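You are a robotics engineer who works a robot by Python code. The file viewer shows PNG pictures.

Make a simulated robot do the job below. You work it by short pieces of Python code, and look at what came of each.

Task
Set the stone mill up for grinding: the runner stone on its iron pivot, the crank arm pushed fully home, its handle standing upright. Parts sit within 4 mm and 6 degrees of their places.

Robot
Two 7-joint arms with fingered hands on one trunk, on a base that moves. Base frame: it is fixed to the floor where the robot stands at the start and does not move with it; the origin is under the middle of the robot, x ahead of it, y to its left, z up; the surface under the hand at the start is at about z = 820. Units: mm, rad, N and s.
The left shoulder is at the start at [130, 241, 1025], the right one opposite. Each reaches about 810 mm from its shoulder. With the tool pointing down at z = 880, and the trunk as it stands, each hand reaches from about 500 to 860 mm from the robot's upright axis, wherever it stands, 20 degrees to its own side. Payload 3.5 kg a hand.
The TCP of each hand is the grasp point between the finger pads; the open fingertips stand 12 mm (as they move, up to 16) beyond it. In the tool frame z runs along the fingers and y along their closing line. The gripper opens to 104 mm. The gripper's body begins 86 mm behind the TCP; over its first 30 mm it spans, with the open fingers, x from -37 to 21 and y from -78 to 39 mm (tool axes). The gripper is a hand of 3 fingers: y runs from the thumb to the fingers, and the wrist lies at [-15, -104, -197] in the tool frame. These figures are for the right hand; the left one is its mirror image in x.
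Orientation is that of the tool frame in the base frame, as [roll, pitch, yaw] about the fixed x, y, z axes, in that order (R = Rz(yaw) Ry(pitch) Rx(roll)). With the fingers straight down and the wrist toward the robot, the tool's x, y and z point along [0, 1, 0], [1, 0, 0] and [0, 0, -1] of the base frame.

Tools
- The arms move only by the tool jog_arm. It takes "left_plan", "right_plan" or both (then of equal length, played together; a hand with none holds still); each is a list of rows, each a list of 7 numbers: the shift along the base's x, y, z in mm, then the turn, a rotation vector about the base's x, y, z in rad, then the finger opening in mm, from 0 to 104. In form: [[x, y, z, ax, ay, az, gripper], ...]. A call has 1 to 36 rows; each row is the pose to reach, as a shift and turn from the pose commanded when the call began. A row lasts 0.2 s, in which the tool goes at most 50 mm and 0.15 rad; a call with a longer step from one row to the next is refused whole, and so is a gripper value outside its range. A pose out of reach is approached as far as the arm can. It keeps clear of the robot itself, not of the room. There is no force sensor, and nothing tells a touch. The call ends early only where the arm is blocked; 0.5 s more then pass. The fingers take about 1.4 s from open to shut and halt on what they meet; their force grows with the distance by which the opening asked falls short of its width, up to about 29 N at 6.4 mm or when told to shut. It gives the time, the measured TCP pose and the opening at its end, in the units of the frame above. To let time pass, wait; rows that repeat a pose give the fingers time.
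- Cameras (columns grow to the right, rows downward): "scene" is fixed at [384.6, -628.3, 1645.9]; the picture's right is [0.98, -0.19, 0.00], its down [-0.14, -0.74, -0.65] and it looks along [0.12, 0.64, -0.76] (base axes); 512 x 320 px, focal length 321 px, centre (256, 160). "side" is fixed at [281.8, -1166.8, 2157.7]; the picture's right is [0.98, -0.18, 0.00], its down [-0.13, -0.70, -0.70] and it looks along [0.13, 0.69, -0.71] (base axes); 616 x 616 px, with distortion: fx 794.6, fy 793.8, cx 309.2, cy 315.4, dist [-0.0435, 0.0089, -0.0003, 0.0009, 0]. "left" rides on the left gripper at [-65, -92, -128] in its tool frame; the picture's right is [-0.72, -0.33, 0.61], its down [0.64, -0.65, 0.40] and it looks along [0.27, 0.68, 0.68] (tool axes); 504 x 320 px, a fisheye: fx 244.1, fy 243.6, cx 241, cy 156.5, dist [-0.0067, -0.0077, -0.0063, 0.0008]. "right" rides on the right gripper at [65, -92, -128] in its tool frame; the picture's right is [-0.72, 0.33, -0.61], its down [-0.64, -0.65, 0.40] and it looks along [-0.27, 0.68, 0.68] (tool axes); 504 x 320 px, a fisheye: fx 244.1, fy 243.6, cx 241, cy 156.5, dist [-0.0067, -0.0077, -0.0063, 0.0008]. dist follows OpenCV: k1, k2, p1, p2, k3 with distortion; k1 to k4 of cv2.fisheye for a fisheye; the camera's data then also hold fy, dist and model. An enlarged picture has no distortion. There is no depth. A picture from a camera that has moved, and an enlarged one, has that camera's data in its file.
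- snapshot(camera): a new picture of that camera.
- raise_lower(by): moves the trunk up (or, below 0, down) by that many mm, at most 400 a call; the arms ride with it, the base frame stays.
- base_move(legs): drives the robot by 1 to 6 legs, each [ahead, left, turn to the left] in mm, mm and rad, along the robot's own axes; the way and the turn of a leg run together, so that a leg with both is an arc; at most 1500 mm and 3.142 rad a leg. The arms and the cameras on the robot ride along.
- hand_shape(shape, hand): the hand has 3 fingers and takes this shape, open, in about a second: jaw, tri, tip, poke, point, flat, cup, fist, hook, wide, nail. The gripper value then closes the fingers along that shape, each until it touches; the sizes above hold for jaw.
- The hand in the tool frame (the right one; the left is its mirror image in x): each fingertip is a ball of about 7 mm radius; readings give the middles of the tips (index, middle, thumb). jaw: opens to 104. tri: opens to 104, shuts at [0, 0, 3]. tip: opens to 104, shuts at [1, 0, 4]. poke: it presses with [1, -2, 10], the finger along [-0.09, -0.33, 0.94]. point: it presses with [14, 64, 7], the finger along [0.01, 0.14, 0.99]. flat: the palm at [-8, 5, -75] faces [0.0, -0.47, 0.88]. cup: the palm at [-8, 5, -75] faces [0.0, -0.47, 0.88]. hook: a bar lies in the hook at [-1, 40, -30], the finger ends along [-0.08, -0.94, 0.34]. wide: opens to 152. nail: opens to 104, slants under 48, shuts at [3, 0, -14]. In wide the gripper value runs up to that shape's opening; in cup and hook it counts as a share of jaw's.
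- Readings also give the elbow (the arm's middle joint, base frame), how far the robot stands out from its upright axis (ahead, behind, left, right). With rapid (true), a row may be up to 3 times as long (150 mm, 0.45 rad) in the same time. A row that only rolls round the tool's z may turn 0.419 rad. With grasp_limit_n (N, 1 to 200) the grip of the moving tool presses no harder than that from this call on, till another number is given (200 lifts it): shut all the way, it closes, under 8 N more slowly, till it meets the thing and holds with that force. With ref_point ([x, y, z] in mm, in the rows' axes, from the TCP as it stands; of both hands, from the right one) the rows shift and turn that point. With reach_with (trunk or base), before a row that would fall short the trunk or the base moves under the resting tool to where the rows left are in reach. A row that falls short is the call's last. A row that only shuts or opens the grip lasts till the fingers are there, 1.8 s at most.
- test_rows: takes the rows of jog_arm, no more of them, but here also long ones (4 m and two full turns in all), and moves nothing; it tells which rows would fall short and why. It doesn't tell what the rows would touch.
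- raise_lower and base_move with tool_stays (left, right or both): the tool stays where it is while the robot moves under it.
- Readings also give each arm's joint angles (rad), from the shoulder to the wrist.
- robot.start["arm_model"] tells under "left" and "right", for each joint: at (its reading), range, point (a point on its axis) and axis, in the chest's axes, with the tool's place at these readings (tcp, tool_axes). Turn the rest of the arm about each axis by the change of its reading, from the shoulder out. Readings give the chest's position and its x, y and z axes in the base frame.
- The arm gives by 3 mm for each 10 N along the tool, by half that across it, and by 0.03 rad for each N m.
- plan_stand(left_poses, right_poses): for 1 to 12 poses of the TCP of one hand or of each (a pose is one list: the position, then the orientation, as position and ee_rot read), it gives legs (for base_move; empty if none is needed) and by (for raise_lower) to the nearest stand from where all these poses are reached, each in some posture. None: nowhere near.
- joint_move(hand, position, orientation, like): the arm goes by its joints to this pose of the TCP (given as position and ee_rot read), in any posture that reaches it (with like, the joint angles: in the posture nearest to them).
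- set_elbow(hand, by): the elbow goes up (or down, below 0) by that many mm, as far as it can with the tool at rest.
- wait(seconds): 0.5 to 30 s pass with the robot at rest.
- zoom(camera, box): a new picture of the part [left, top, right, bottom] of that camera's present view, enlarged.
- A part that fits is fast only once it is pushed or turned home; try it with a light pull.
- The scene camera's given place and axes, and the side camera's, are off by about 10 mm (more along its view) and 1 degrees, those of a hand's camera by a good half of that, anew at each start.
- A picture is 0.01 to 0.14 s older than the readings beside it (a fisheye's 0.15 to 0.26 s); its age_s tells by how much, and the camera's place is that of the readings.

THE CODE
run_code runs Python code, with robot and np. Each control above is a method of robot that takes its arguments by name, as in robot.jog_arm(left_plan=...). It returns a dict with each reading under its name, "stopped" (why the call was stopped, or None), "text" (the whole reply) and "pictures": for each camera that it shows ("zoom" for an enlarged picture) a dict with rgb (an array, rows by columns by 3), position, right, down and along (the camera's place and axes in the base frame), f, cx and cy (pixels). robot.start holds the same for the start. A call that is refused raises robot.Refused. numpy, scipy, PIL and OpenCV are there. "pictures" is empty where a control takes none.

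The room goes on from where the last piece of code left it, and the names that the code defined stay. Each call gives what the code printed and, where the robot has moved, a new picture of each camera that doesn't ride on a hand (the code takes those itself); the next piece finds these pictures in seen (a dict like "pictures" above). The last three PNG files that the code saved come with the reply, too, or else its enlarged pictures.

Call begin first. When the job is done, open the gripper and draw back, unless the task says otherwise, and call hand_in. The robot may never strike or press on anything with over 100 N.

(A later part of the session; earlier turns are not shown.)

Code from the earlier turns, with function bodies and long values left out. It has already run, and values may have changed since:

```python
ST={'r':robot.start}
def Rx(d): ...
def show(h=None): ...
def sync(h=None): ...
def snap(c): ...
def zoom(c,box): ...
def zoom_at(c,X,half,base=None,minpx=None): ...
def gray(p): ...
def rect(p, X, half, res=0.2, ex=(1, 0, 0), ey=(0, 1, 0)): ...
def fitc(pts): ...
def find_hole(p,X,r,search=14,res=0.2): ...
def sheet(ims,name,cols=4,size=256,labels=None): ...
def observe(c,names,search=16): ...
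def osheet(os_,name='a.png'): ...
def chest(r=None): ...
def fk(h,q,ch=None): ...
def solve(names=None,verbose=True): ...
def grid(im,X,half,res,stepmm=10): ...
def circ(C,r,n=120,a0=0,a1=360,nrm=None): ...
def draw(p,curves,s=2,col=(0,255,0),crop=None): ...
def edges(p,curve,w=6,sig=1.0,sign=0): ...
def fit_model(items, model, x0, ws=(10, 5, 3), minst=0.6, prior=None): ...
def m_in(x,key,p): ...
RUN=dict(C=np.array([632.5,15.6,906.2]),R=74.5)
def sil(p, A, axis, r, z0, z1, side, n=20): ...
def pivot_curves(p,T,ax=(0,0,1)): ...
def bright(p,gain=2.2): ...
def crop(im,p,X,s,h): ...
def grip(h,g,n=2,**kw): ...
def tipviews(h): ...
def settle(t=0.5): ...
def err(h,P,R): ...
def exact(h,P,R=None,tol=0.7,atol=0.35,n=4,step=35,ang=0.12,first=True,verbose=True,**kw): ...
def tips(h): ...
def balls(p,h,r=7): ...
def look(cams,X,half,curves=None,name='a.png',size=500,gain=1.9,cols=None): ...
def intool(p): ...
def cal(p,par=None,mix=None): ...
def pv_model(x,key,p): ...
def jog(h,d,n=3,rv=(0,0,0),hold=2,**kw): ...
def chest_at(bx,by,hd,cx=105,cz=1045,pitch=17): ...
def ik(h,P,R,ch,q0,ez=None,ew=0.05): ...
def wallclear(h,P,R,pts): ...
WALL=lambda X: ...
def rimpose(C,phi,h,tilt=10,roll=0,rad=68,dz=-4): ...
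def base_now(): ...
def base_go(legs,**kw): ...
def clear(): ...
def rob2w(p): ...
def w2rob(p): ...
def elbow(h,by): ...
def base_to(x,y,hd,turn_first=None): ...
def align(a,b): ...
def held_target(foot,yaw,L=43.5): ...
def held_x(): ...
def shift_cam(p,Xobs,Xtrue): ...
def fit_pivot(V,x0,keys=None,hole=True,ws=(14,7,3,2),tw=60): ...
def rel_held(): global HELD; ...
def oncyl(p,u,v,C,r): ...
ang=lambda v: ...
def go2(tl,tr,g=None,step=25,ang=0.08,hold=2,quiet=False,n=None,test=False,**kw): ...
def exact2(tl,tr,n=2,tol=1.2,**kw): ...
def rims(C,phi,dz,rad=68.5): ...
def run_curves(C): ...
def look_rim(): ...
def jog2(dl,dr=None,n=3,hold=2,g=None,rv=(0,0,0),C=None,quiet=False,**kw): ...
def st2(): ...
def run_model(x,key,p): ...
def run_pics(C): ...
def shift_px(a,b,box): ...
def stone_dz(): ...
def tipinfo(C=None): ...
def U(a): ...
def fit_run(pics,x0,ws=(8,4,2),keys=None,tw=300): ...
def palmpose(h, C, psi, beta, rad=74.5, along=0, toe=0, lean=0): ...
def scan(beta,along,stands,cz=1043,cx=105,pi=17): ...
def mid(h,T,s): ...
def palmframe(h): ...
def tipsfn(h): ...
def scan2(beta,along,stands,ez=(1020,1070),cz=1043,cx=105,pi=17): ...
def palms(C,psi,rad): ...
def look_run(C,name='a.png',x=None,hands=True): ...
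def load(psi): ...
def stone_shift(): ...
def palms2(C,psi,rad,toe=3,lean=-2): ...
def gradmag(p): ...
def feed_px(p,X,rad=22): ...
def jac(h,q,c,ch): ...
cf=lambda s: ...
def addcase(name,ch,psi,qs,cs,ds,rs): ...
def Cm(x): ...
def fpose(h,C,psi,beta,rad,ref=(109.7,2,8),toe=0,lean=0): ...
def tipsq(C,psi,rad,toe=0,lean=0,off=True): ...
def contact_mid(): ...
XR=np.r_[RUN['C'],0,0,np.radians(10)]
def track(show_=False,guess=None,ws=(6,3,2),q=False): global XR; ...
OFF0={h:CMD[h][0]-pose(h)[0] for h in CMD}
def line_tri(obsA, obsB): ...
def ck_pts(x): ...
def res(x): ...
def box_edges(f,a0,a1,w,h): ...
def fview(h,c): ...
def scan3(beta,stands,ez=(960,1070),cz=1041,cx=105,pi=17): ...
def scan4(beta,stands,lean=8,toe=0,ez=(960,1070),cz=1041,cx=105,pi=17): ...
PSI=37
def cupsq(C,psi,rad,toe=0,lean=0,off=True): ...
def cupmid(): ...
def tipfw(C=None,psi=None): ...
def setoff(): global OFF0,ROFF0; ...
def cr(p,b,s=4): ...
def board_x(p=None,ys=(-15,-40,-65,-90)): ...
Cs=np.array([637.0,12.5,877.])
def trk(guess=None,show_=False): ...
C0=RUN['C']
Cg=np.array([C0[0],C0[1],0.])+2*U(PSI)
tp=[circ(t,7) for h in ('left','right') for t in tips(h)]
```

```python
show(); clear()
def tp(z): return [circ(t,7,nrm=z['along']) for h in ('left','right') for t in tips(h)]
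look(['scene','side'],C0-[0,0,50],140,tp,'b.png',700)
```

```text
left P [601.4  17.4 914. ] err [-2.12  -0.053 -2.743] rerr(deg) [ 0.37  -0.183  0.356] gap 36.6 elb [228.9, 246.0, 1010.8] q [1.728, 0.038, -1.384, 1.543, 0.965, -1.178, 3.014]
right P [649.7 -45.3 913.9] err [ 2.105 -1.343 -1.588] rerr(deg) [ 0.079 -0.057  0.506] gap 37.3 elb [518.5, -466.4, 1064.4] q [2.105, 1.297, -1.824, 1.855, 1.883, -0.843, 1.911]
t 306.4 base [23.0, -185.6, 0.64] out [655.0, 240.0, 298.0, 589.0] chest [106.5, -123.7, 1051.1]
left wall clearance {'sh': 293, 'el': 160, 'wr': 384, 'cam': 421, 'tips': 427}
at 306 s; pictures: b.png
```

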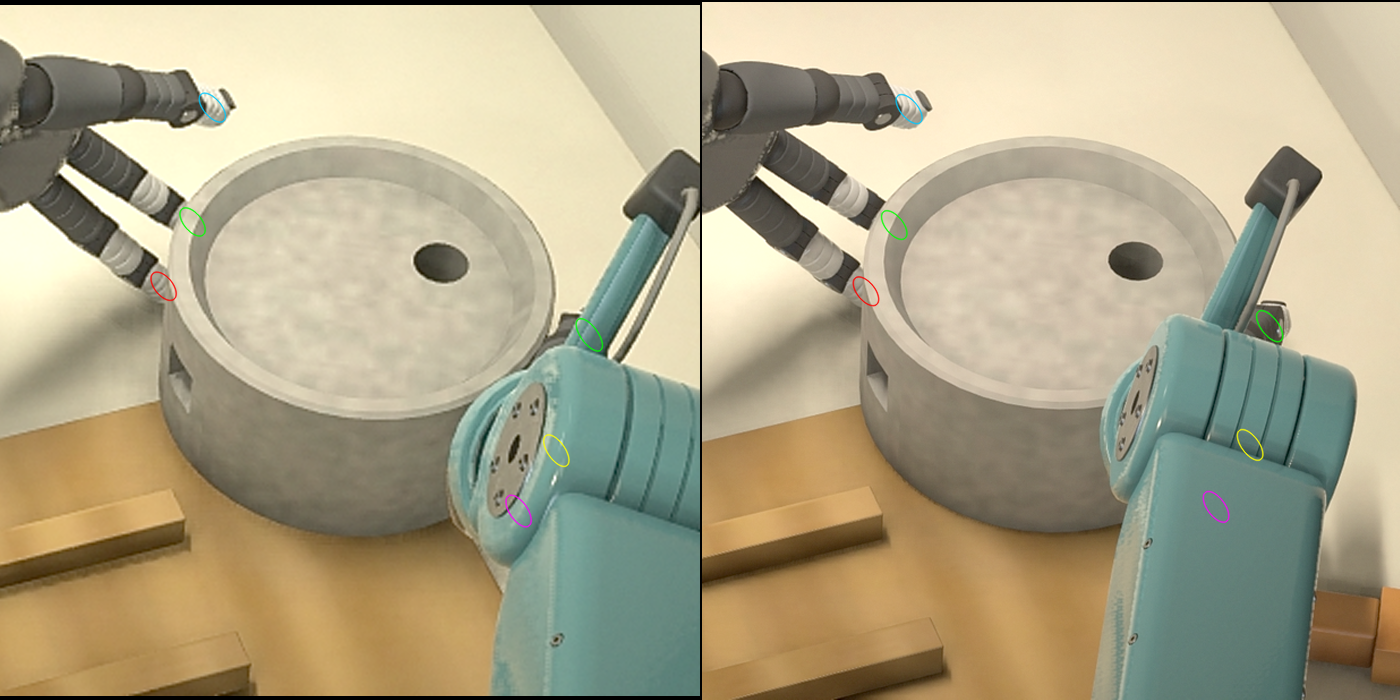

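```python
elbow('left',-80)
C0=RUN['C']=np.array([656.0,8.7,907.4])
Cg=np.array([C0[0],C0[1],0.])+2*U(PSI)
exact2(*cupsq(Cg+[0,0,845],PSI,87,lean=-3,off=False),tol=0.9,n=1)
setoff(); print(OFF0); tipfw()
for z in (843,841,839.5):
    go2(*cupsq(Cg+[0,0,z],PSI,86,lean=-3),quiet=True,n=1,hold=1); load(PSI); tipfw()
print(ST['r']['left_elbow'],ST['r']['left_joint angles'])
```

```text
left P [601.2  17.5 914.5] err [-2.32   0.047 -2.243] rerr(deg) [ 0.296 -0.096  0.241] gap 36.6 elb [227.1, 202.9, 926.8] q [1.405, -0.096, -0.993, 1.545, 0.665, -1.463, 2.745]
t 307.6 base [23.0, -185.6, 0.64] out [655.0, 240.0, 299.0, 589.0] chest [105.7, -123.2, 1049.2]
left wall clearance {'sh': 293, 'el': 203, 'wr': 384, 'cam': 420, 'tips': 427}
left at [601.2  13.2 913.3] rest [ 1.046  1.611 -0.252] [-0.258  0.127 -0.213] cmd-meas [3.401 1.305 1.423] elb [227.8, 213.2, 940.7]
right at [647.5 -44.8 914.7] rest [-0.443  0.144 -1.652] [-0.079  0.057 -0.506] cmd-meas [-2.296  2.304 -0.086] elb [520.9, -466.8, 1061.7]
{'left': array([3.401, 1.305, 1.423]), 'right': array([-2.296,  2.304, -0.086])}
   left r [88.9 87.8 88.5] z [857.6 833.2 920.7] ahead [ 9.6 -8.6 14.8]
   right r [89.5 87.2 88.8] z [858.8 834.6 920.8] ahead [11.2 -5.3 17. ]
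  l in 0.1 fwd 0.6 up 0.3 | rot(fwd,left,z) 0.1 -0.4 -0.2 | tip n 12.3 11.2 x 26.2 -1.9  r in 0.1 fwd -0.5 up 0.3 | rot(fwd,left,z) 0.1 -0.2 -0.2 | tip n 12.2 12.0 x 25.4 -1.0
   left r [88.5 87.2 88.1] z [855.1 830.7 918.3] ahead [11.3 -7.  16.3]
   right r [88.7 86.2 88.1] z [854.8 830.6 916.8] ahead [10.9 -5.5 16.6]
  l in 0.7 fwd -0.7 up -0.6 | rot(fwd,left,z) 0.1 -0.4 -0.2 | tip n 12.3 11.2 x 26.2 -1.9  r in 0.7 fwd -0.2 up 0.2 | rot(fwd,left,z) 0.1 -0.2 -0.2 | tip n 12.2 12.0 x 25.4 -1.0
   left r [89.2 87.7 89. ] z [854.  829.6 917.2] ahead [12.7 -5.6 17.7]
   right r [89.3 86.9 88.7] z [852.9 828.7 914.9] ahead [10.6 -5.8 16.3]
  l in 0.6 fwd -0.2 up -1.3 | rot(fwd,left,z) 0.3 -0.4 -0.1 | tip n 12.3 12.9 x 26.2 -1.7  r in -0.2 fwd 0.8 up -0.5 | rot(fwd,left,z) -0.1 -0.2 0.0 | tip n 12.2 12.6 x 25.4 -0.9
   left r [89.4 86.3 88.8] z [853.5 829.5 916.6] ahead [12.1 -6.2 17.1]
   right r [88.3 85.5 87.5] z [852.3 828.8 914.3] ahead [ 9.9 -6.8 15.5]
[230.0, 221.0, 950.6] [1.504, -0.04, -1.138, 1.527, 0.771, -1.351, 2.838]
at 311 s; pictures: scene, side
```

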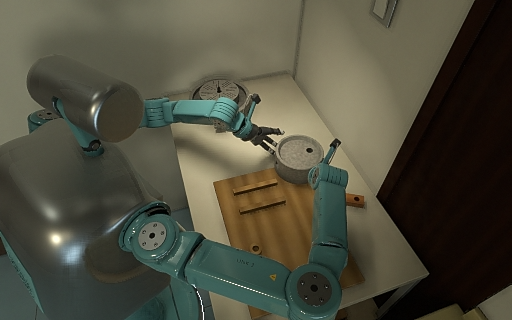

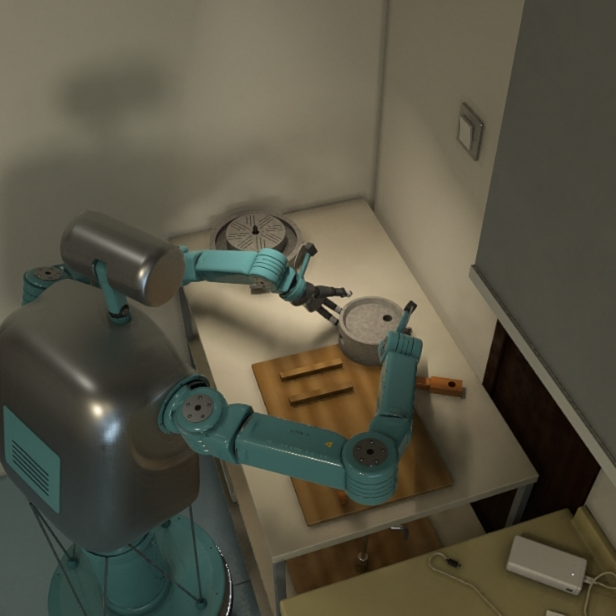

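```python
def tipt():
    for h in ('left','right'): print('     ',h[0],np.round(tipsfn(h)[2],1),end='')
    print()
for rad,toe,ln in ((79,0,-3),(74,0.5,-2.5),(69,1.1,-1.5),(63,1.9,-0.5)):
    go2(*cupsq(Cg+[0,0,840],PSI,rad,toe,lean=ln),quiet=True,n=2,hold=1); print(rad); load(PSI); tipfw(); tipt()
trk([*C0,0,0,np.radians(9.5)],True); print(board_x())
look(['scene','side'],C0-[0,0,50],140,None,'b.png',700)
```

```text
79
  l in 0.1 fwd 0.1 up 0.1 | rot(fwd,left,z) 0.5 -0.4 0.0 | tip n 12.3 11.8 x 26.2 -1.3  r in 1.5 fwd 0.2 up -0.5 | rot(fwd,left,z) -0.3 -0.3 -0.3 | tip n 12.2 11.2 x 25.4 -1.1
   left r [82.1 80.2 81.5] z [852.6 828.7 915.8] ahead [11.6 -6.3 16.6]
   right r [83.6 82.  82.6] z [853.1 828.3 915.1] ahead [10.3 -5.9 15.8]
      l [49.  18.8 62.3]      r [49.7 19.2 61.3]
74
  l in 2.5 fwd -1.4 up 0.7 | rot(fwd,left,z) 1.0 -0.4 0.3 | tip n 11.8 9.5 x 25.7 -1.8  r in 3.8 fwd -1.1 up -2.2 | rot(fwd,left,z) -0.4 -0.5 -0.5 | tip n 11.0 9.6 x 26.5 -0.9
   left r [81.  80.6 79.9] z [851.7 827.6 915.7] ahead [12.8 -5.  17.8]
   right r [82.8 81.2 80.8] z [854.5 831.1 917.1] ahead [13.1 -4.9 16.9]
      l [49.  18.8 62.3]      r [49.7 19.2 61.3]
69
  l in 4.6 fwd -3.0 up 0.0 | rot(fwd,left,z) 1.8 -0.1 0.8 | tip n 10.1 9.5 x 25.8 -1.8  r in 5.7 fwd -0.8 up -0.9 | rot(fwd,left,z) -1.1 -0.5 -0.7 | tip n 10.3 10.2 x 26.0 -2.6
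   left r [81.3 79.  79. ] z [852.4 828.8 916.8] ahead [14.1 -4.1 19. ]
   right r [81.2 78.5 79. ] z [853.1 829.  916.4] ahead [12.4 -6.5 16.3]
      l [49.  18.8 62.3]      r [49.7 19.2 61.3]
63
  l in 8.5 fwd -2.9 up 0.3 | rot(fwd,left,z) 2.8 -0.1 1.6 | tip n 9.7 8.5 x 26.1 -2.2  r in 9.5 fwd -1.7 up -1.4 | rot(fwd,left,z) -2.0 -0.4 -1.4 | tip n 10.3 10.0 x 26.0 -2.0
   left r [81.3 79.7 78.4] z [852.7 829.1 917.3] ahead [13.7 -5.4 18.2]
   right r [80.7 78.  78.6] z [854.2 829.5 917.6] ahead [12.7 -5.2 16.5]
      l [49.  18.8 62.3]      r [49.7 19.2 61.3]
  t315.7 stone [655.702   8.476 908.347] diff [-2.515  1.956 -1.35 ] roll -0.0 pitchdown 0.0 yaw 9.6  | l tips below top 71.0 ahead 4.2 res 0.03 | r tips below top 71.4 ahead -0.2 res 0.02
[377.411 380.101 382.272 385.9  ]
at 316 s; pictures: scene, side, a.png, b.png
```

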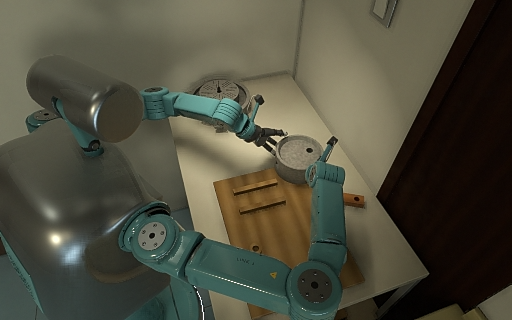

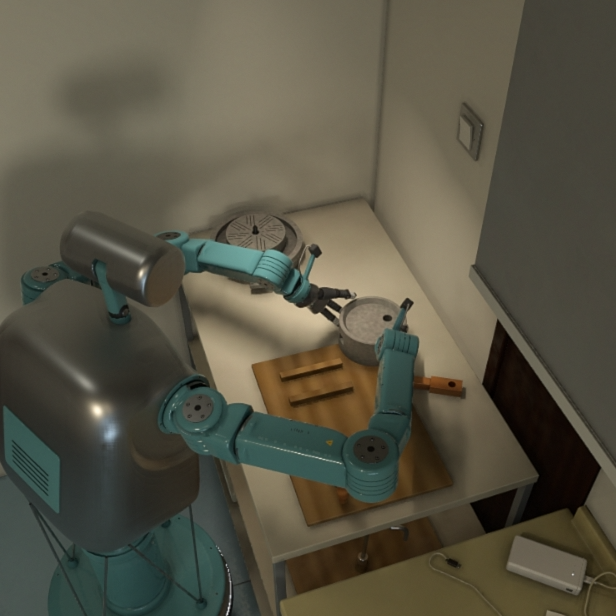

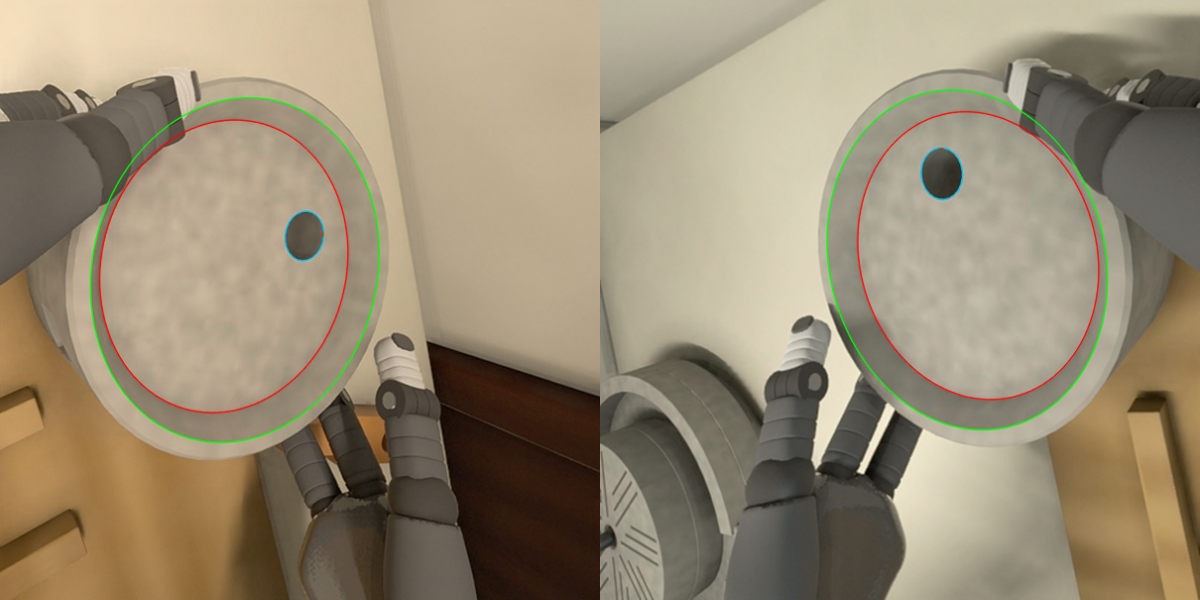

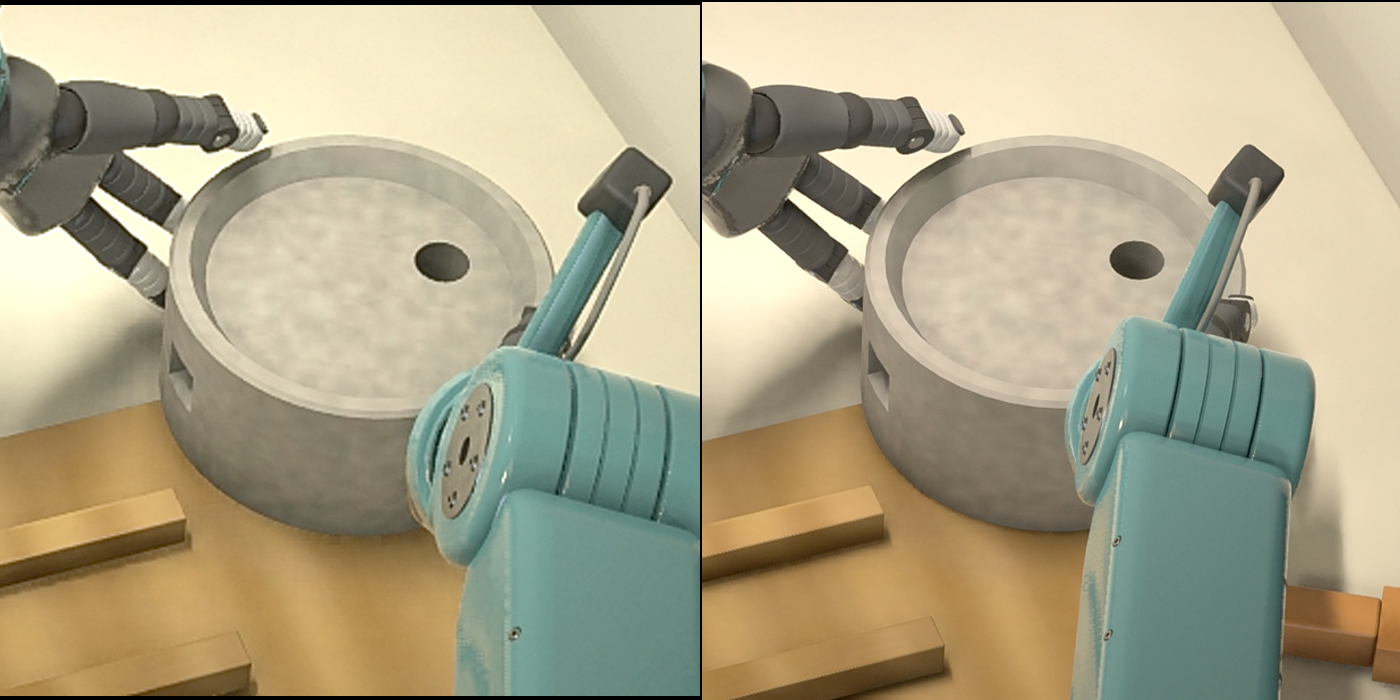

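```python
SQ=dict(rad=56,toe=2.7,lean=0.7)
def hold(C,psi=None,**kw):
    return go2(*cupsq(C,PSI if psi is None else psi,SQ['rad'],SQ['toe'],lean=SQ['lean']),quiet=True,**kw)
hold(Cg+[0,0,840.5],n=3,hold=1); load(PSI); tipfw()
hold(Cg+[0,0,851],n=4,hold=1); load(PSI); tipfw()
hold(Cg+[0,0,861],n=4,hold=1); load(PSI); tipfw(); tipt()
trk([C0[0],C0[1],C0[2]+10,0,0,np.radians(9.5)],True); print(board_x())
look(['scene','side'],C0-[0,0,50],140,None,'b.png',700)
```

```text
l in 11.6 fwd -4.6 up 1.1 | rot(fwd,left,z) 4.1 0.1 2.4 | tip n 8.8 8.5 x 25.6 -2.2  r in 14.2 fwd -1.6 up 0.9 | rot(fwd,left,z) -3.0 -0.3 -2.2 | tip n 10.3 8.8 x 26.0 -1.0
   left r [80.6 78.  76.9] z [853.5 829.6 917.8] ahead [13.7 -4.6 19.1]
   right r [80.2 78.8 78.2] z [853.2 829.2 916.5] ahead [11.9 -5.4 15.7]
  l in 13.4 fwd -6.5 up 10.6 | rot(fwd,left,z) 3.4 0.8 2.3 | tip n 11.4 8.5 x 26.4 -2.2  r in 14.5 fwd -0.3 up 8.9 | rot(fwd,left,z) -2.3 1.3 -2.4 | tip n 10.9 9.9 x 24.7 -4.2
   left r [79.4 78.7 79.2] z [853.7 829.6 917.5] ahead [15.7 -3.5 21.2]
   right r [78.7 77.8 78.4] z [854.5 830.  916.8] ahead [  6.8 -12.6  14.4]
  l in 13.8 fwd -7.5 up 12.4 | rot(fwd,left,z) 3.4 1.5 2.4 | tip n 11.9 9.4 x 25.8 -4.3  r in 15.6 fwd -1.2 up 11.1 | rot(fwd,left,z) -2.4 1.9 -2.3 | tip n 12.9 11.3 x 26.9 -2.5
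   left r [79.2 78.2 79.9] z [862.1 836.3 925. ] ahead [14.9 -5.3 22.2]
   right r [78.2 77.2 79.7] z [862.1 837.7 924.1] ahead [  9.6 -10.6  15.3]
      l [49.  18.8 62.3]      r [49.7 19.2 61.3]
  t320.1 stone [657.045  10.937 915.475] diff [-0.086  0.255  1.734] roll -1.0 pitchdown 4.3 yaw 7.7  | l tips below top 70.1 ahead 8.4 res 0.16 | r tips below top 72.1 ahead -1.2 res 0.19
[377.15  379.066 381.999 384.925]
at 320 s; pictures: scene, side, a.png, b.png
```

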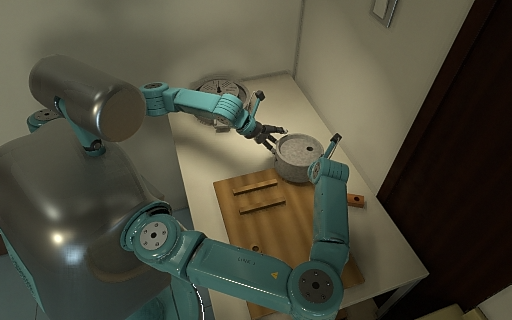

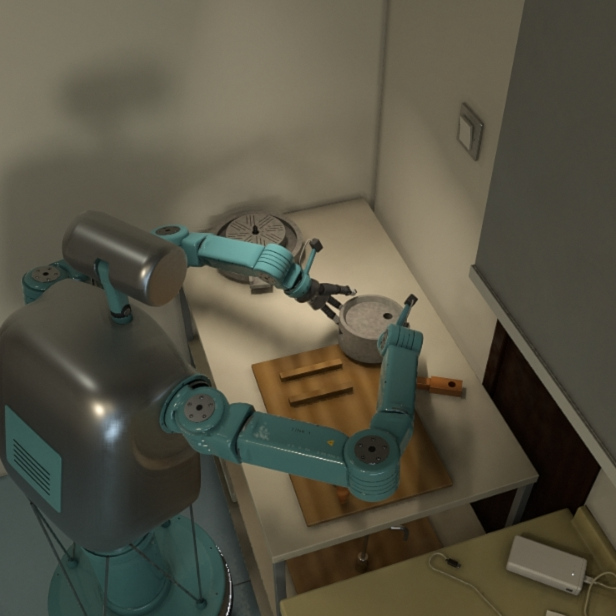

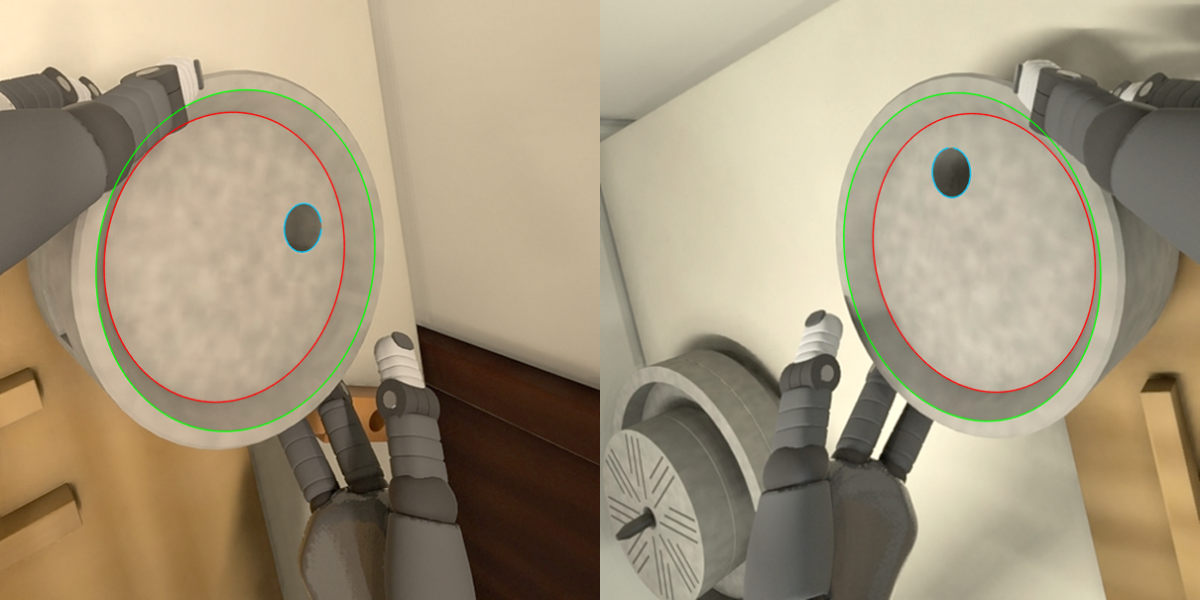

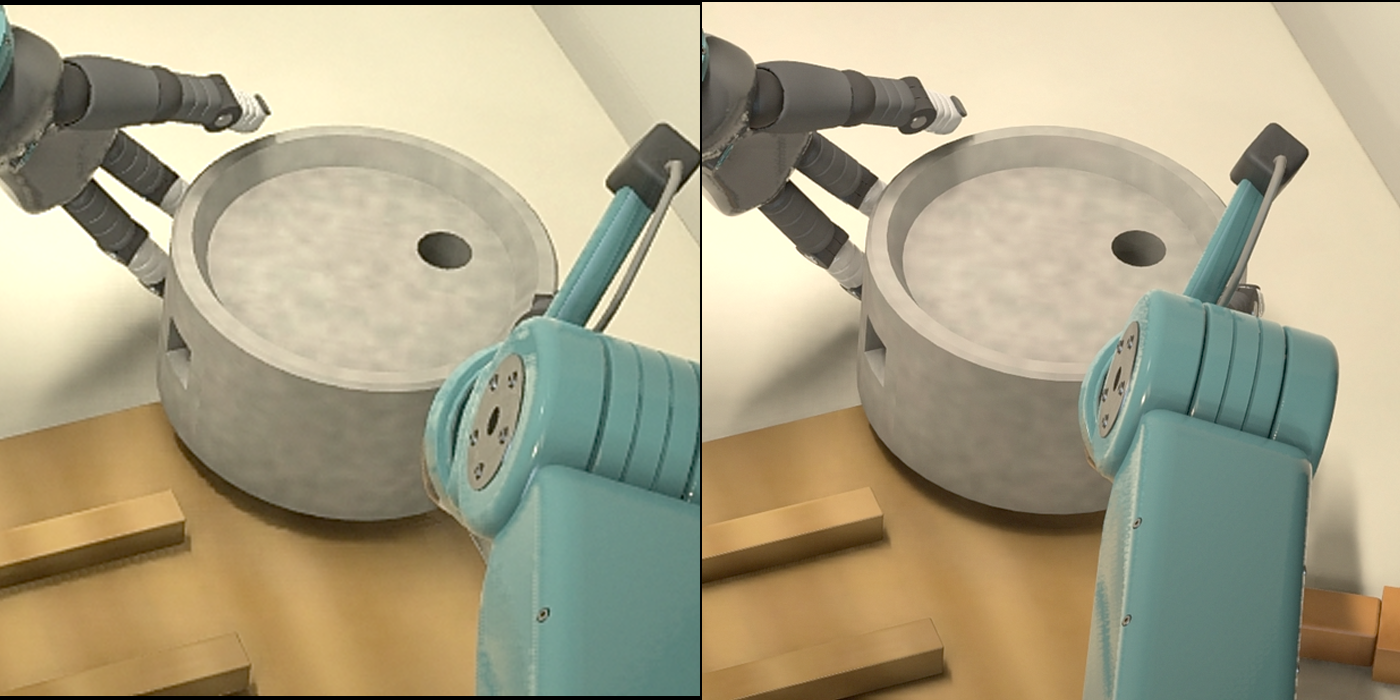

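```python
for i in range(3):
    settle(1.5); load(PSI); trk()
print(ST['r']['left_elbow'],ST['r']['left_joint angles'])
trk(show_=True)
```

```text
l in 13.7 fwd -7.6 up 12.6 | rot(fwd,left,z) 3.2 1.7 2.6 | tip n 11.1 10.2 x 27.0 -2.0  r in 15.5 fwd -1.2 up 11.6 | rot(fwd,left,z) -2.5 1.9 -2.2 | tip n 13.3 11.9 x 25.9 -2.2
  t321.6 stone [660.494  21.622 918.875] diff [-9.172 15.278  8.338] roll -3.5 pitchdown 10.4 yaw 3.5  | l tips below top 71.7 ahead 8.4 res 0.65 | r tips below top 74.1 ahead -4.8 res 0.67
  l in 14.1 fwd -6.2 up 13.3 | rot(fwd,left,z) 3.5 1.6 2.6 | tip n 12.2 11.7 x 26.1 -2.0  r in 15.7 fwd -1.3 up 10.9 | rot(fwd,left,z) -2.5 1.7 -2.4 | tip n 11.6 11.4 x 24.8 -0.9
  t323.5 stone [664.928  21.677 918.631] diff [-15.219  15.546   8.131] roll -1.4 pitchdown 15.5 yaw 7.1  | l tips below top 72.0 ahead 8.9 res 0.73 | r tips below top 68.8 ahead -1.9 res 0.54
  l in 14.3 fwd -6.3 up 13.2 | rot(fwd,left,z) 3.5 1.6 2.6 | tip n 12.2 11.0 x 26.1 -0.5  r in 15.5 fwd -1.2 up 11.1 | rot(fwd,left,z) -2.5 1.8 -2.3 | tip n 12.4 11.4 x 25.7 -0.9
  t325.0 stone [670.318  19.898 913.078] diff [-1.088 -0.079  0.298] roll -0.2 pitchdown 15.9 yaw 8.0  | l tips below top 70.4 ahead 5.5 res 0.20 | r tips below top 72.1 ahead -3.3 res 0.20
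[239.0, 231.9, 995.1] [1.674, -0.019, -1.286, 1.475, 0.946, -1.236, 2.939]
  t325.0 stone [670.3    19.895 913.093] diff [-1.211  0.08   0.381] roll -0.1 pitchdown 16.0 yaw 8.0  | l tips below top 70.6 ahead 5.7 res 0.18 | r tips below top 72.0 ahead -3.3 res 0.19
at 325 s; pictures: scene, side, a.png
```

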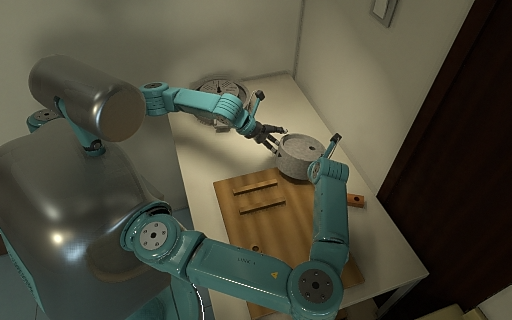

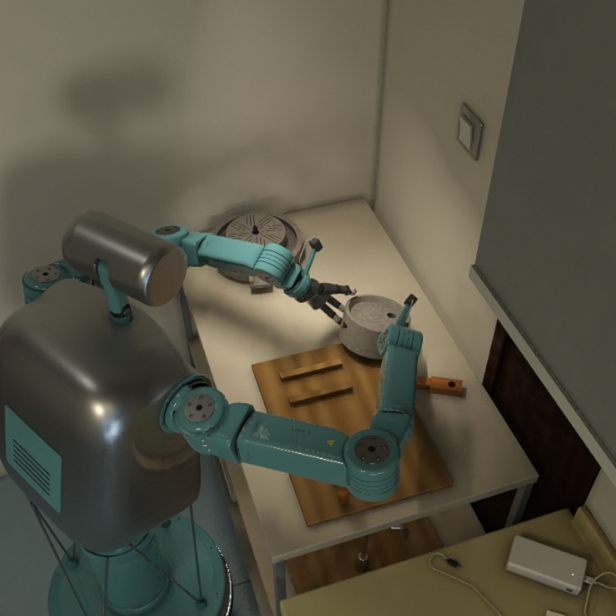

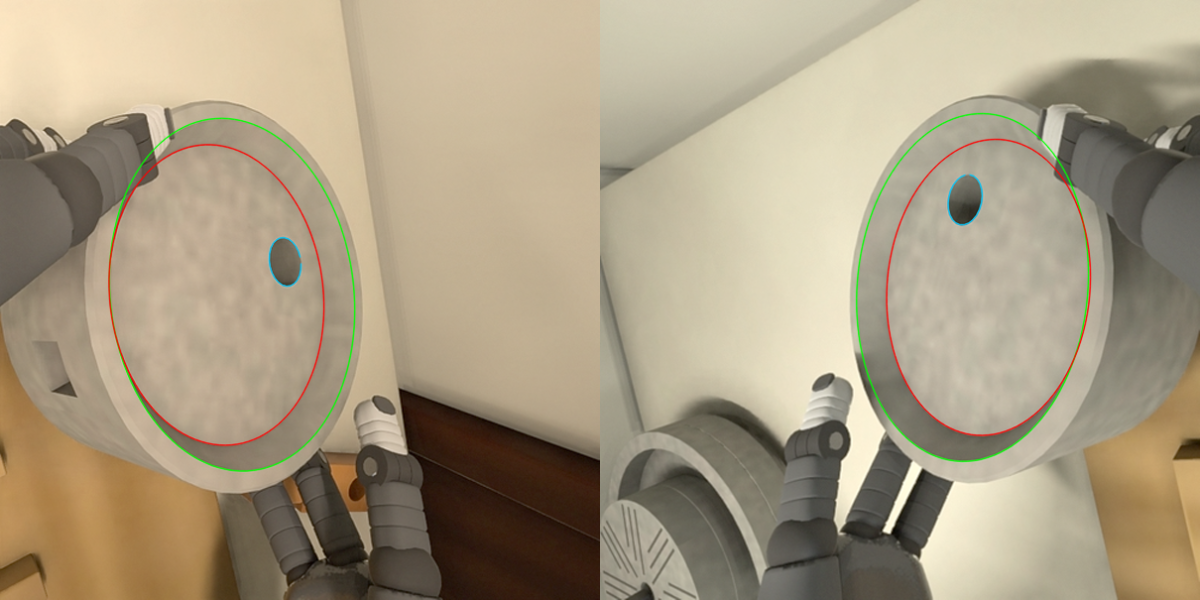

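```python
hold(Cg+[0,0,854],n=4,hold=0); load(PSI)
hold(Cg+[0,0,847],n=4,hold=1); load(PSI); tipfw()
trk([660,12,909,-0.6*0.07,0.8*0.07,np.radians(8)],True); print(board_x())
look(['scene','side'],C0-[0,0,50],140,None,'b.png',700)
```

```text
l in 16.1 fwd -6.4 up 10.6 | rot(fwd,left,z) 3.8 1.0 2.7 | tip n 12.6 13.3 x 26.1 0.2  r in 16.5 fwd -1.7 up 10.1 | rot(fwd,left,z) -2.7 1.3 -2.6 | tip n 11.1 12.3 x 25.4 -0.9
  l in 13.7 fwd -7.5 up 9.1 | rot(fwd,left,z) 3.9 0.8 2.6 | tip n 12.1 11.4 x 24.3 0.7  r in 14.9 fwd -1.2 up 8.7 | rot(fwd,left,z) -2.9 1.2 -2.5 | tip n 11.9 12.3 x 26.6 -0.9
   left r [79.5 77.  79.8] z [851.6 829.7 915.5] ahead [14.2 -0.5 21.9]
   right r [79.2 76.3 79.1] z [851.2 828.5 913.6] ahead [ 9.9 -8.8 15.2]
  t327.8 stone [656.289   8.736 907.399] diff [ 0.007 -1.109  0.705] roll -0.2 pitchdown 0.4 yaw 7.0  | l tips below top 72.8 ahead 6.7 res 0.03 | r tips below top 73.8 ahead -3.8 res 0.17
[377.2   379.624 382.102 385.682]
at 328 s; pictures: scene, side, a.png, b.png
```

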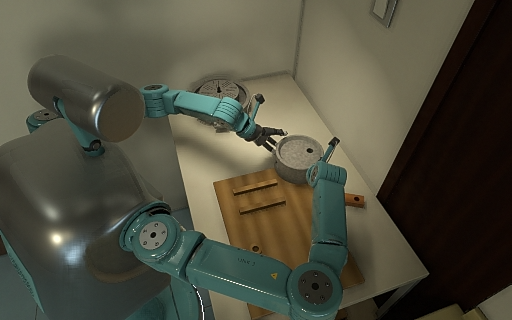

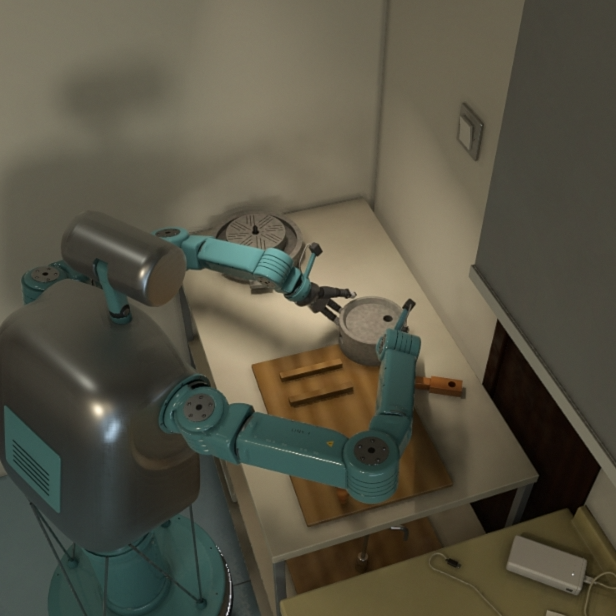

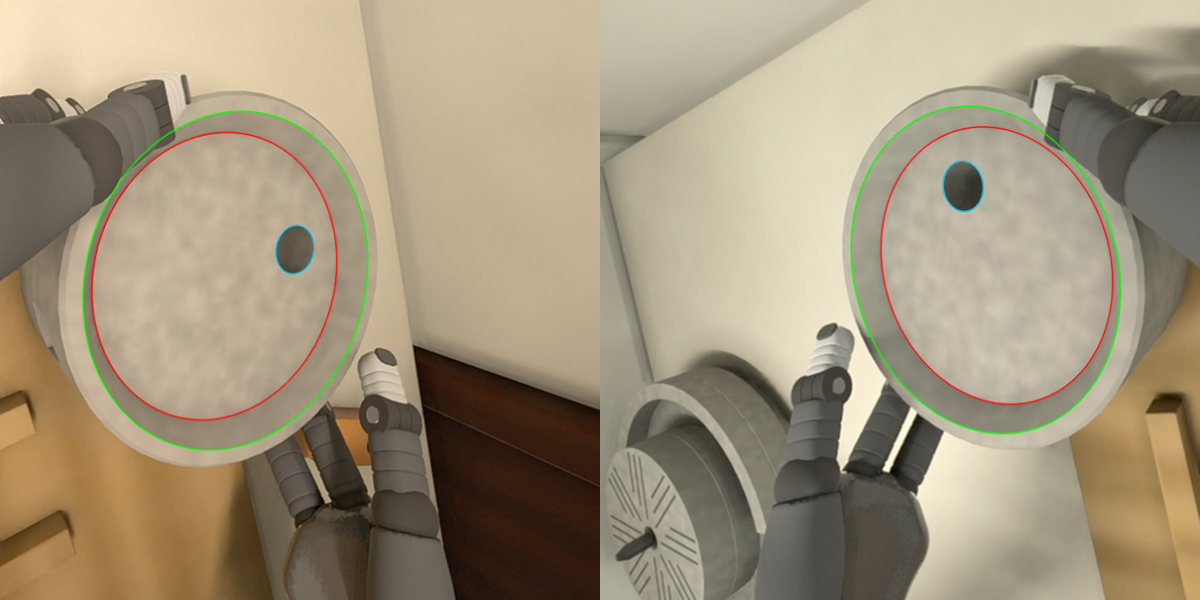

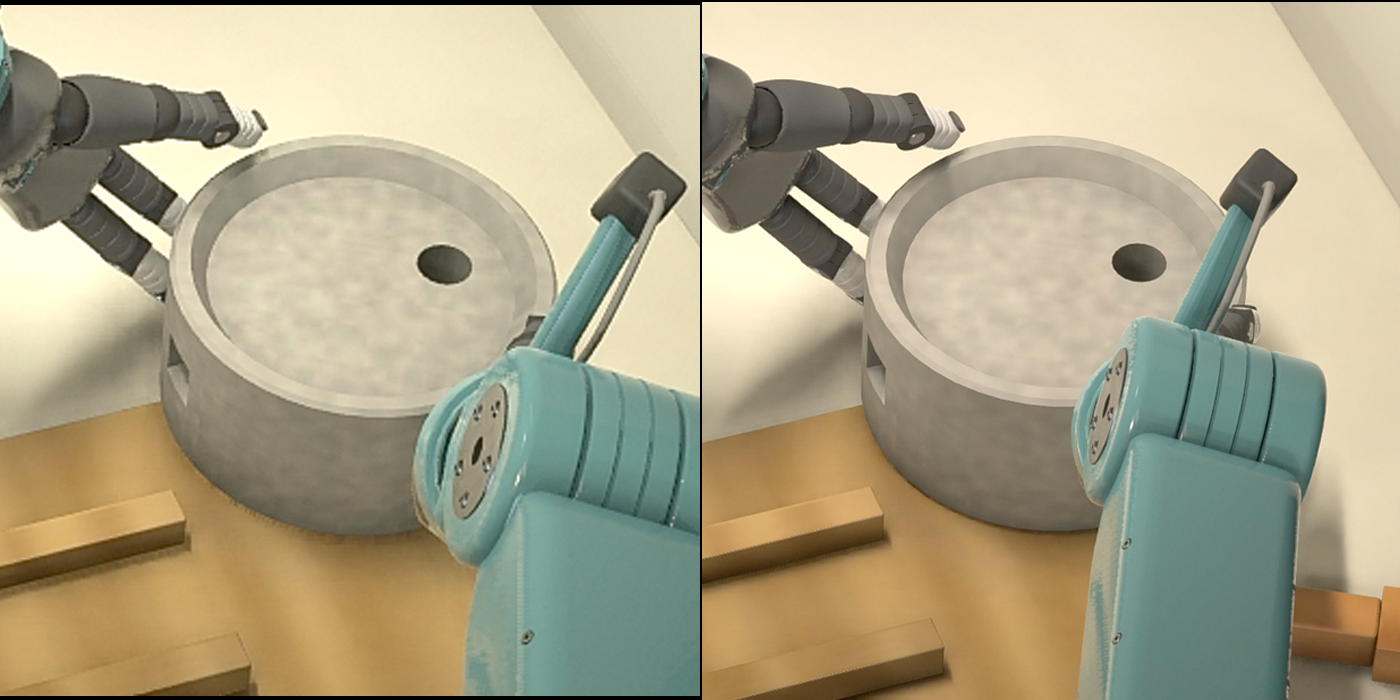

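```python
hold(Cg+[0,0,841],n=2,hold=0)
go2(*cupsq(Cg+[0,0,841],PSI,72,0.7,lean=-2),quiet=True,n=4,hold=0)
go2(*cupsq(Cg+[0,0,843],PSI,90,0,lean=-3),quiet=True,n=3,hold=0)
go2(*cupsq(Cg+[0,0,862],PSI,112,0,lean=-3),quiet=True,n=3,hold=1); load(PSI)
CUP={}
for g in (104,85,66,55,45):
    jog2([0,0,0],n=1,hold=2,g=g,quiet=True); CUP[g]=(tipsfn('left')+tipsfn('right'))/2; print(g,np.round(CUP[g],1).tolist())
tipfw()
jog2([0,0,0],n=1,hold=2,g=66,quiet=True)
trk([656,8.7,907.4,0,0,np.radians(7)]); print(ST['r']['left_elbow'],ST['r']['left_joint angles'])
```

```text
l in 2.1 fwd -2.1 up 1.6 | rot(fwd,left,z) 0.2 0.1 -0.1 | tip n 11.4 11.3 x 26.5 -0.5  r in 1.2 fwd 1.8 up 0.9 | rot(fwd,left,z) 0.0 -0.0 -0.0 | tip n 10.9 12.1 x 25.7 -0.6
104 [[104.5, -3.6, 27.2], [116.8, -3.5, -0.9], [49.4, 19.0, 61.8]]
85 [[103.1, 4.6, 26.0], [114.7, 3.9, -0.8], [49.9, 18.9, 61.5]]
66 [[100.9, 12.2, 26.1], [112.1, 12.2, -1.5], [49.4, 19.0, 61.4]]
55 [[99.9, 15.7, 24.5], [111.1, 16.7, -0.7], [49.7, 18.8, 61.7]]
45 [[98.0, 19.1, 25.0], [108.9, 19.6, -1.8], [49.8, 18.9, 61.2]]
   left r [109.  106.8 116. ] z [875.  851.5 934. ] ahead [11.1 -7.  18.4]
   right r [109.3 106.5 114.5] z [874.8 853.  935. ] ahead [  7.5 -10.   14.6]
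  t339.8 stone [654.752   7.752 906.803] diff [-1.304  0.678 -0.387] roll -0.1 pitchdown 0.1 yaw 7.6  | l tips below top 51.8 ahead 4.9 res 0.01 | r tips below top 52.3 ahead -0.7 res 0.19
[219.3, 261.2, 999.3] [1.674, 0.089, -1.264, 1.602, 0.958, -1.272, 2.936]
at 340 s; pictures: scene, side, 944_zoom.png, 946_zoom.png
```

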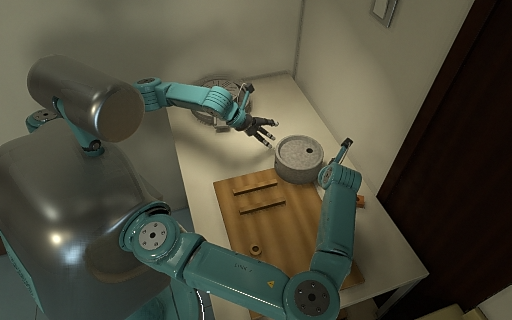

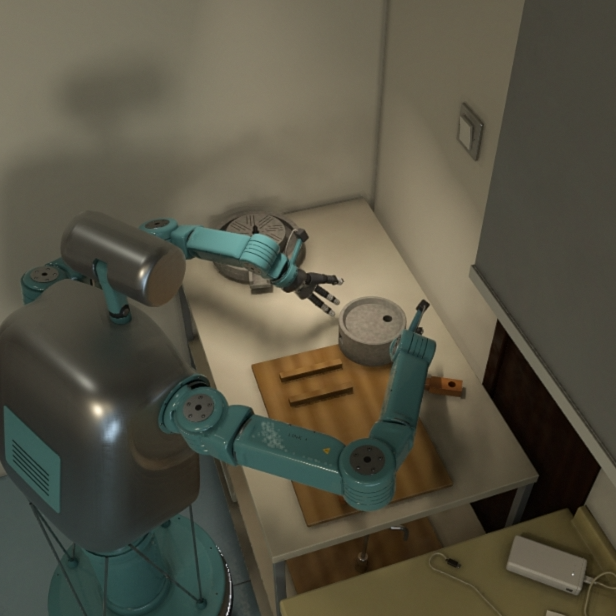

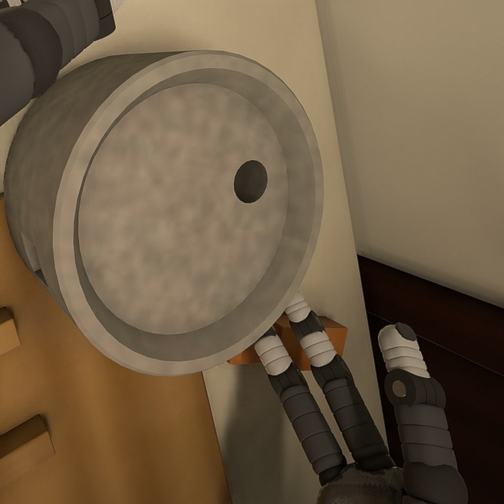

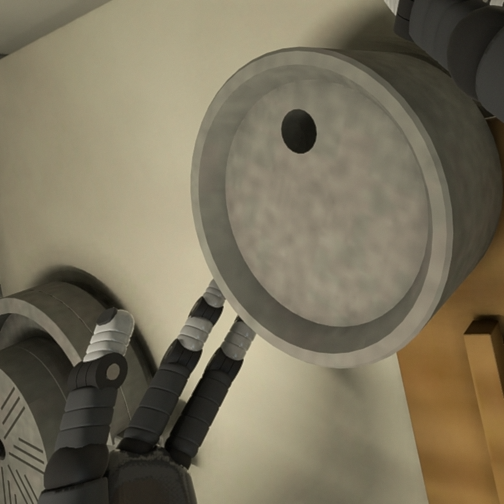

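```python
elbow('left',-75)
C0=RUN['C']=np.array([655.6,8.3,907.4])
Cg=np.array([C0[0],C0[1],0.])+7*U(PSI)
TOE=5
go2(*cupsq(Cg+[0,0,850],PSI,92,TOE,lean=-3),quiet=True,n=3,hold=0)
exact2(*cupsq(Cg+[0,0,844.5],PSI,87,TOE,lean=-3,off=False),tol=1.0,n=1)
setoff(); print(OFF0); tipfw()
go2(*cupsq(Cg+[0,0,840],PSI,85,TOE,lean=-3),quiet=True,n=2,hold=1); load(PSI); tipfw()
for rad,toe,ln in ((74,0.5,-2.5),(64,1.8,-0.8)):
    go2(*cupsq(Cg+[0,0,839.5],PSI,rad,TOE+toe,lean=ln),quiet=True,n=3,hold=1); print(rad); load(PSI); tipfw()
trk([*C0,0,0,np.radians(7.5)]); print(board_x());print(ST['r']['left_elbow'],ST['r']['left_joint angles'])
look(['scene','side'],C0-[0,0,50],140,None,'b.png',700)
```

```text
left P [588.5  38.4 928.9] err [-2.102  2.319 -2.571] rerr(deg) [ 0.377  0.223 -0.035] gap 38.8 elb [223.2, 218.3, 928.2] q [1.407, -0.047, -0.939, 1.604, 0.705, -1.515, 2.714]
t 341.0 base [23.0, -185.6, 0.64] out [655.0, 240.0, 302.0, 592.0] chest [105.4, -121.5, 1048.2]
left wall clearance {'sh': 291, 'el': 187, 'wr': 358, 'cam': 396, 'tips': 405}
left at [597.2  17.4 912.2] rest [2.618 0.231 0.017] [-0.097 -0.068  0.191] cmd-meas [5.018 1.113 1.106] elb [225.4, 225.7, 938.9]
right at [648.8 -47.2 911.2] rest [ 0.394 -0.693  1.017] [-0.253 -0.207 -0.454] cmd-meas [-2.545  3.315 -0.21 ] elb [523.3, -463.9, 1062.9]
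{'left': array([5.018, 1.113, 1.106]), 'right': array([-2.545,  3.315, -0.21 ])}
   left r [91.  89.9 89.8] z [856.3 832.2 918.4] ahead [14.6 -3.1 18.5]
   right r [87.9 85.8 87.5] z [855.2 832.1 917.4] ahead [17.3 -1.2 21.2]
  l in -1.4 fwd -1.8 up 0.7 | rot(fwd,left,z) 0.3 -0.2 0.3 | tip n 11.7 13.2 x 26.2 -1.3  r in -1.0 fwd 1.3 up -0.7 | rot(fwd,left,z) -0.1 -0.5 -0.2 | tip n 12.4 13.0 x 26.5 -0.6
   left r [87.6 83.7 86.4] z [851.4 828.2 913.5] ahead [18.4  0.1 22.2]
   right r [86.5 84.  85.5] z [853.3 829.6 915.5] ahead [15.8 -1.6 19.2]
74
  l in -0.1 fwd -2.0 up 0.7 | rot(fwd,left,z) 1.1 -1.0 0.8 | tip n 11.7 10.0 x 26.2 0.3  r in 2.0 fwd -0.6 up -1.8 | rot(fwd,left,z) -1.0 -0.5 -0.4 | tip n 11.3 10.8 x 26.5 -1.3
   left r [79.6 78.6 77.9] z [852.4 828.4 914.5] ahead [18.9  3.2 21.8]
   right r [81.2 79.4 78.8] z [855.1 829.8 916.9] ahead [17.4  0.1 20.8]
64
  l in 6.0 fwd -3.9 up -0.4 | rot(fwd,left,z) 2.6 -0.7 1.9 | tip n 10.4 8.7 x 24.8 -1.3  r in 7.2 fwd 0.1 up -1.7 | rot(fwd,left,z) -2.2 -0.5 -1.2 | tip n 9.1 8.4 x 26.1 -2.3
   left r [79.6 78.7 77.2] z [852.4 830.2 916.4] ahead [19.2  2.2 22.7]
   right r [80.5 79.2 76.3] z [854.9 829.9 917.7] ahead [16.3 -1.8 19.4]
  t347.5 stone [655.126   7.81  907.522] diff [-1.822  2.383 -1.447] roll -0.1 pitchdown 0.1 yaw 7.7  | l tips below top 70.0 ahead 11.2 res 0.19 | r tips below top 71.0 ahead 5.6 res 0.19
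[377.043 379.005 381.869 384.807]
[230.6, 226.6, 963.0] [1.56, -0.03, -1.19, 1.47, 0.869, -1.253, 2.759]
at 347 s; pictures: scene, side, b.png
```

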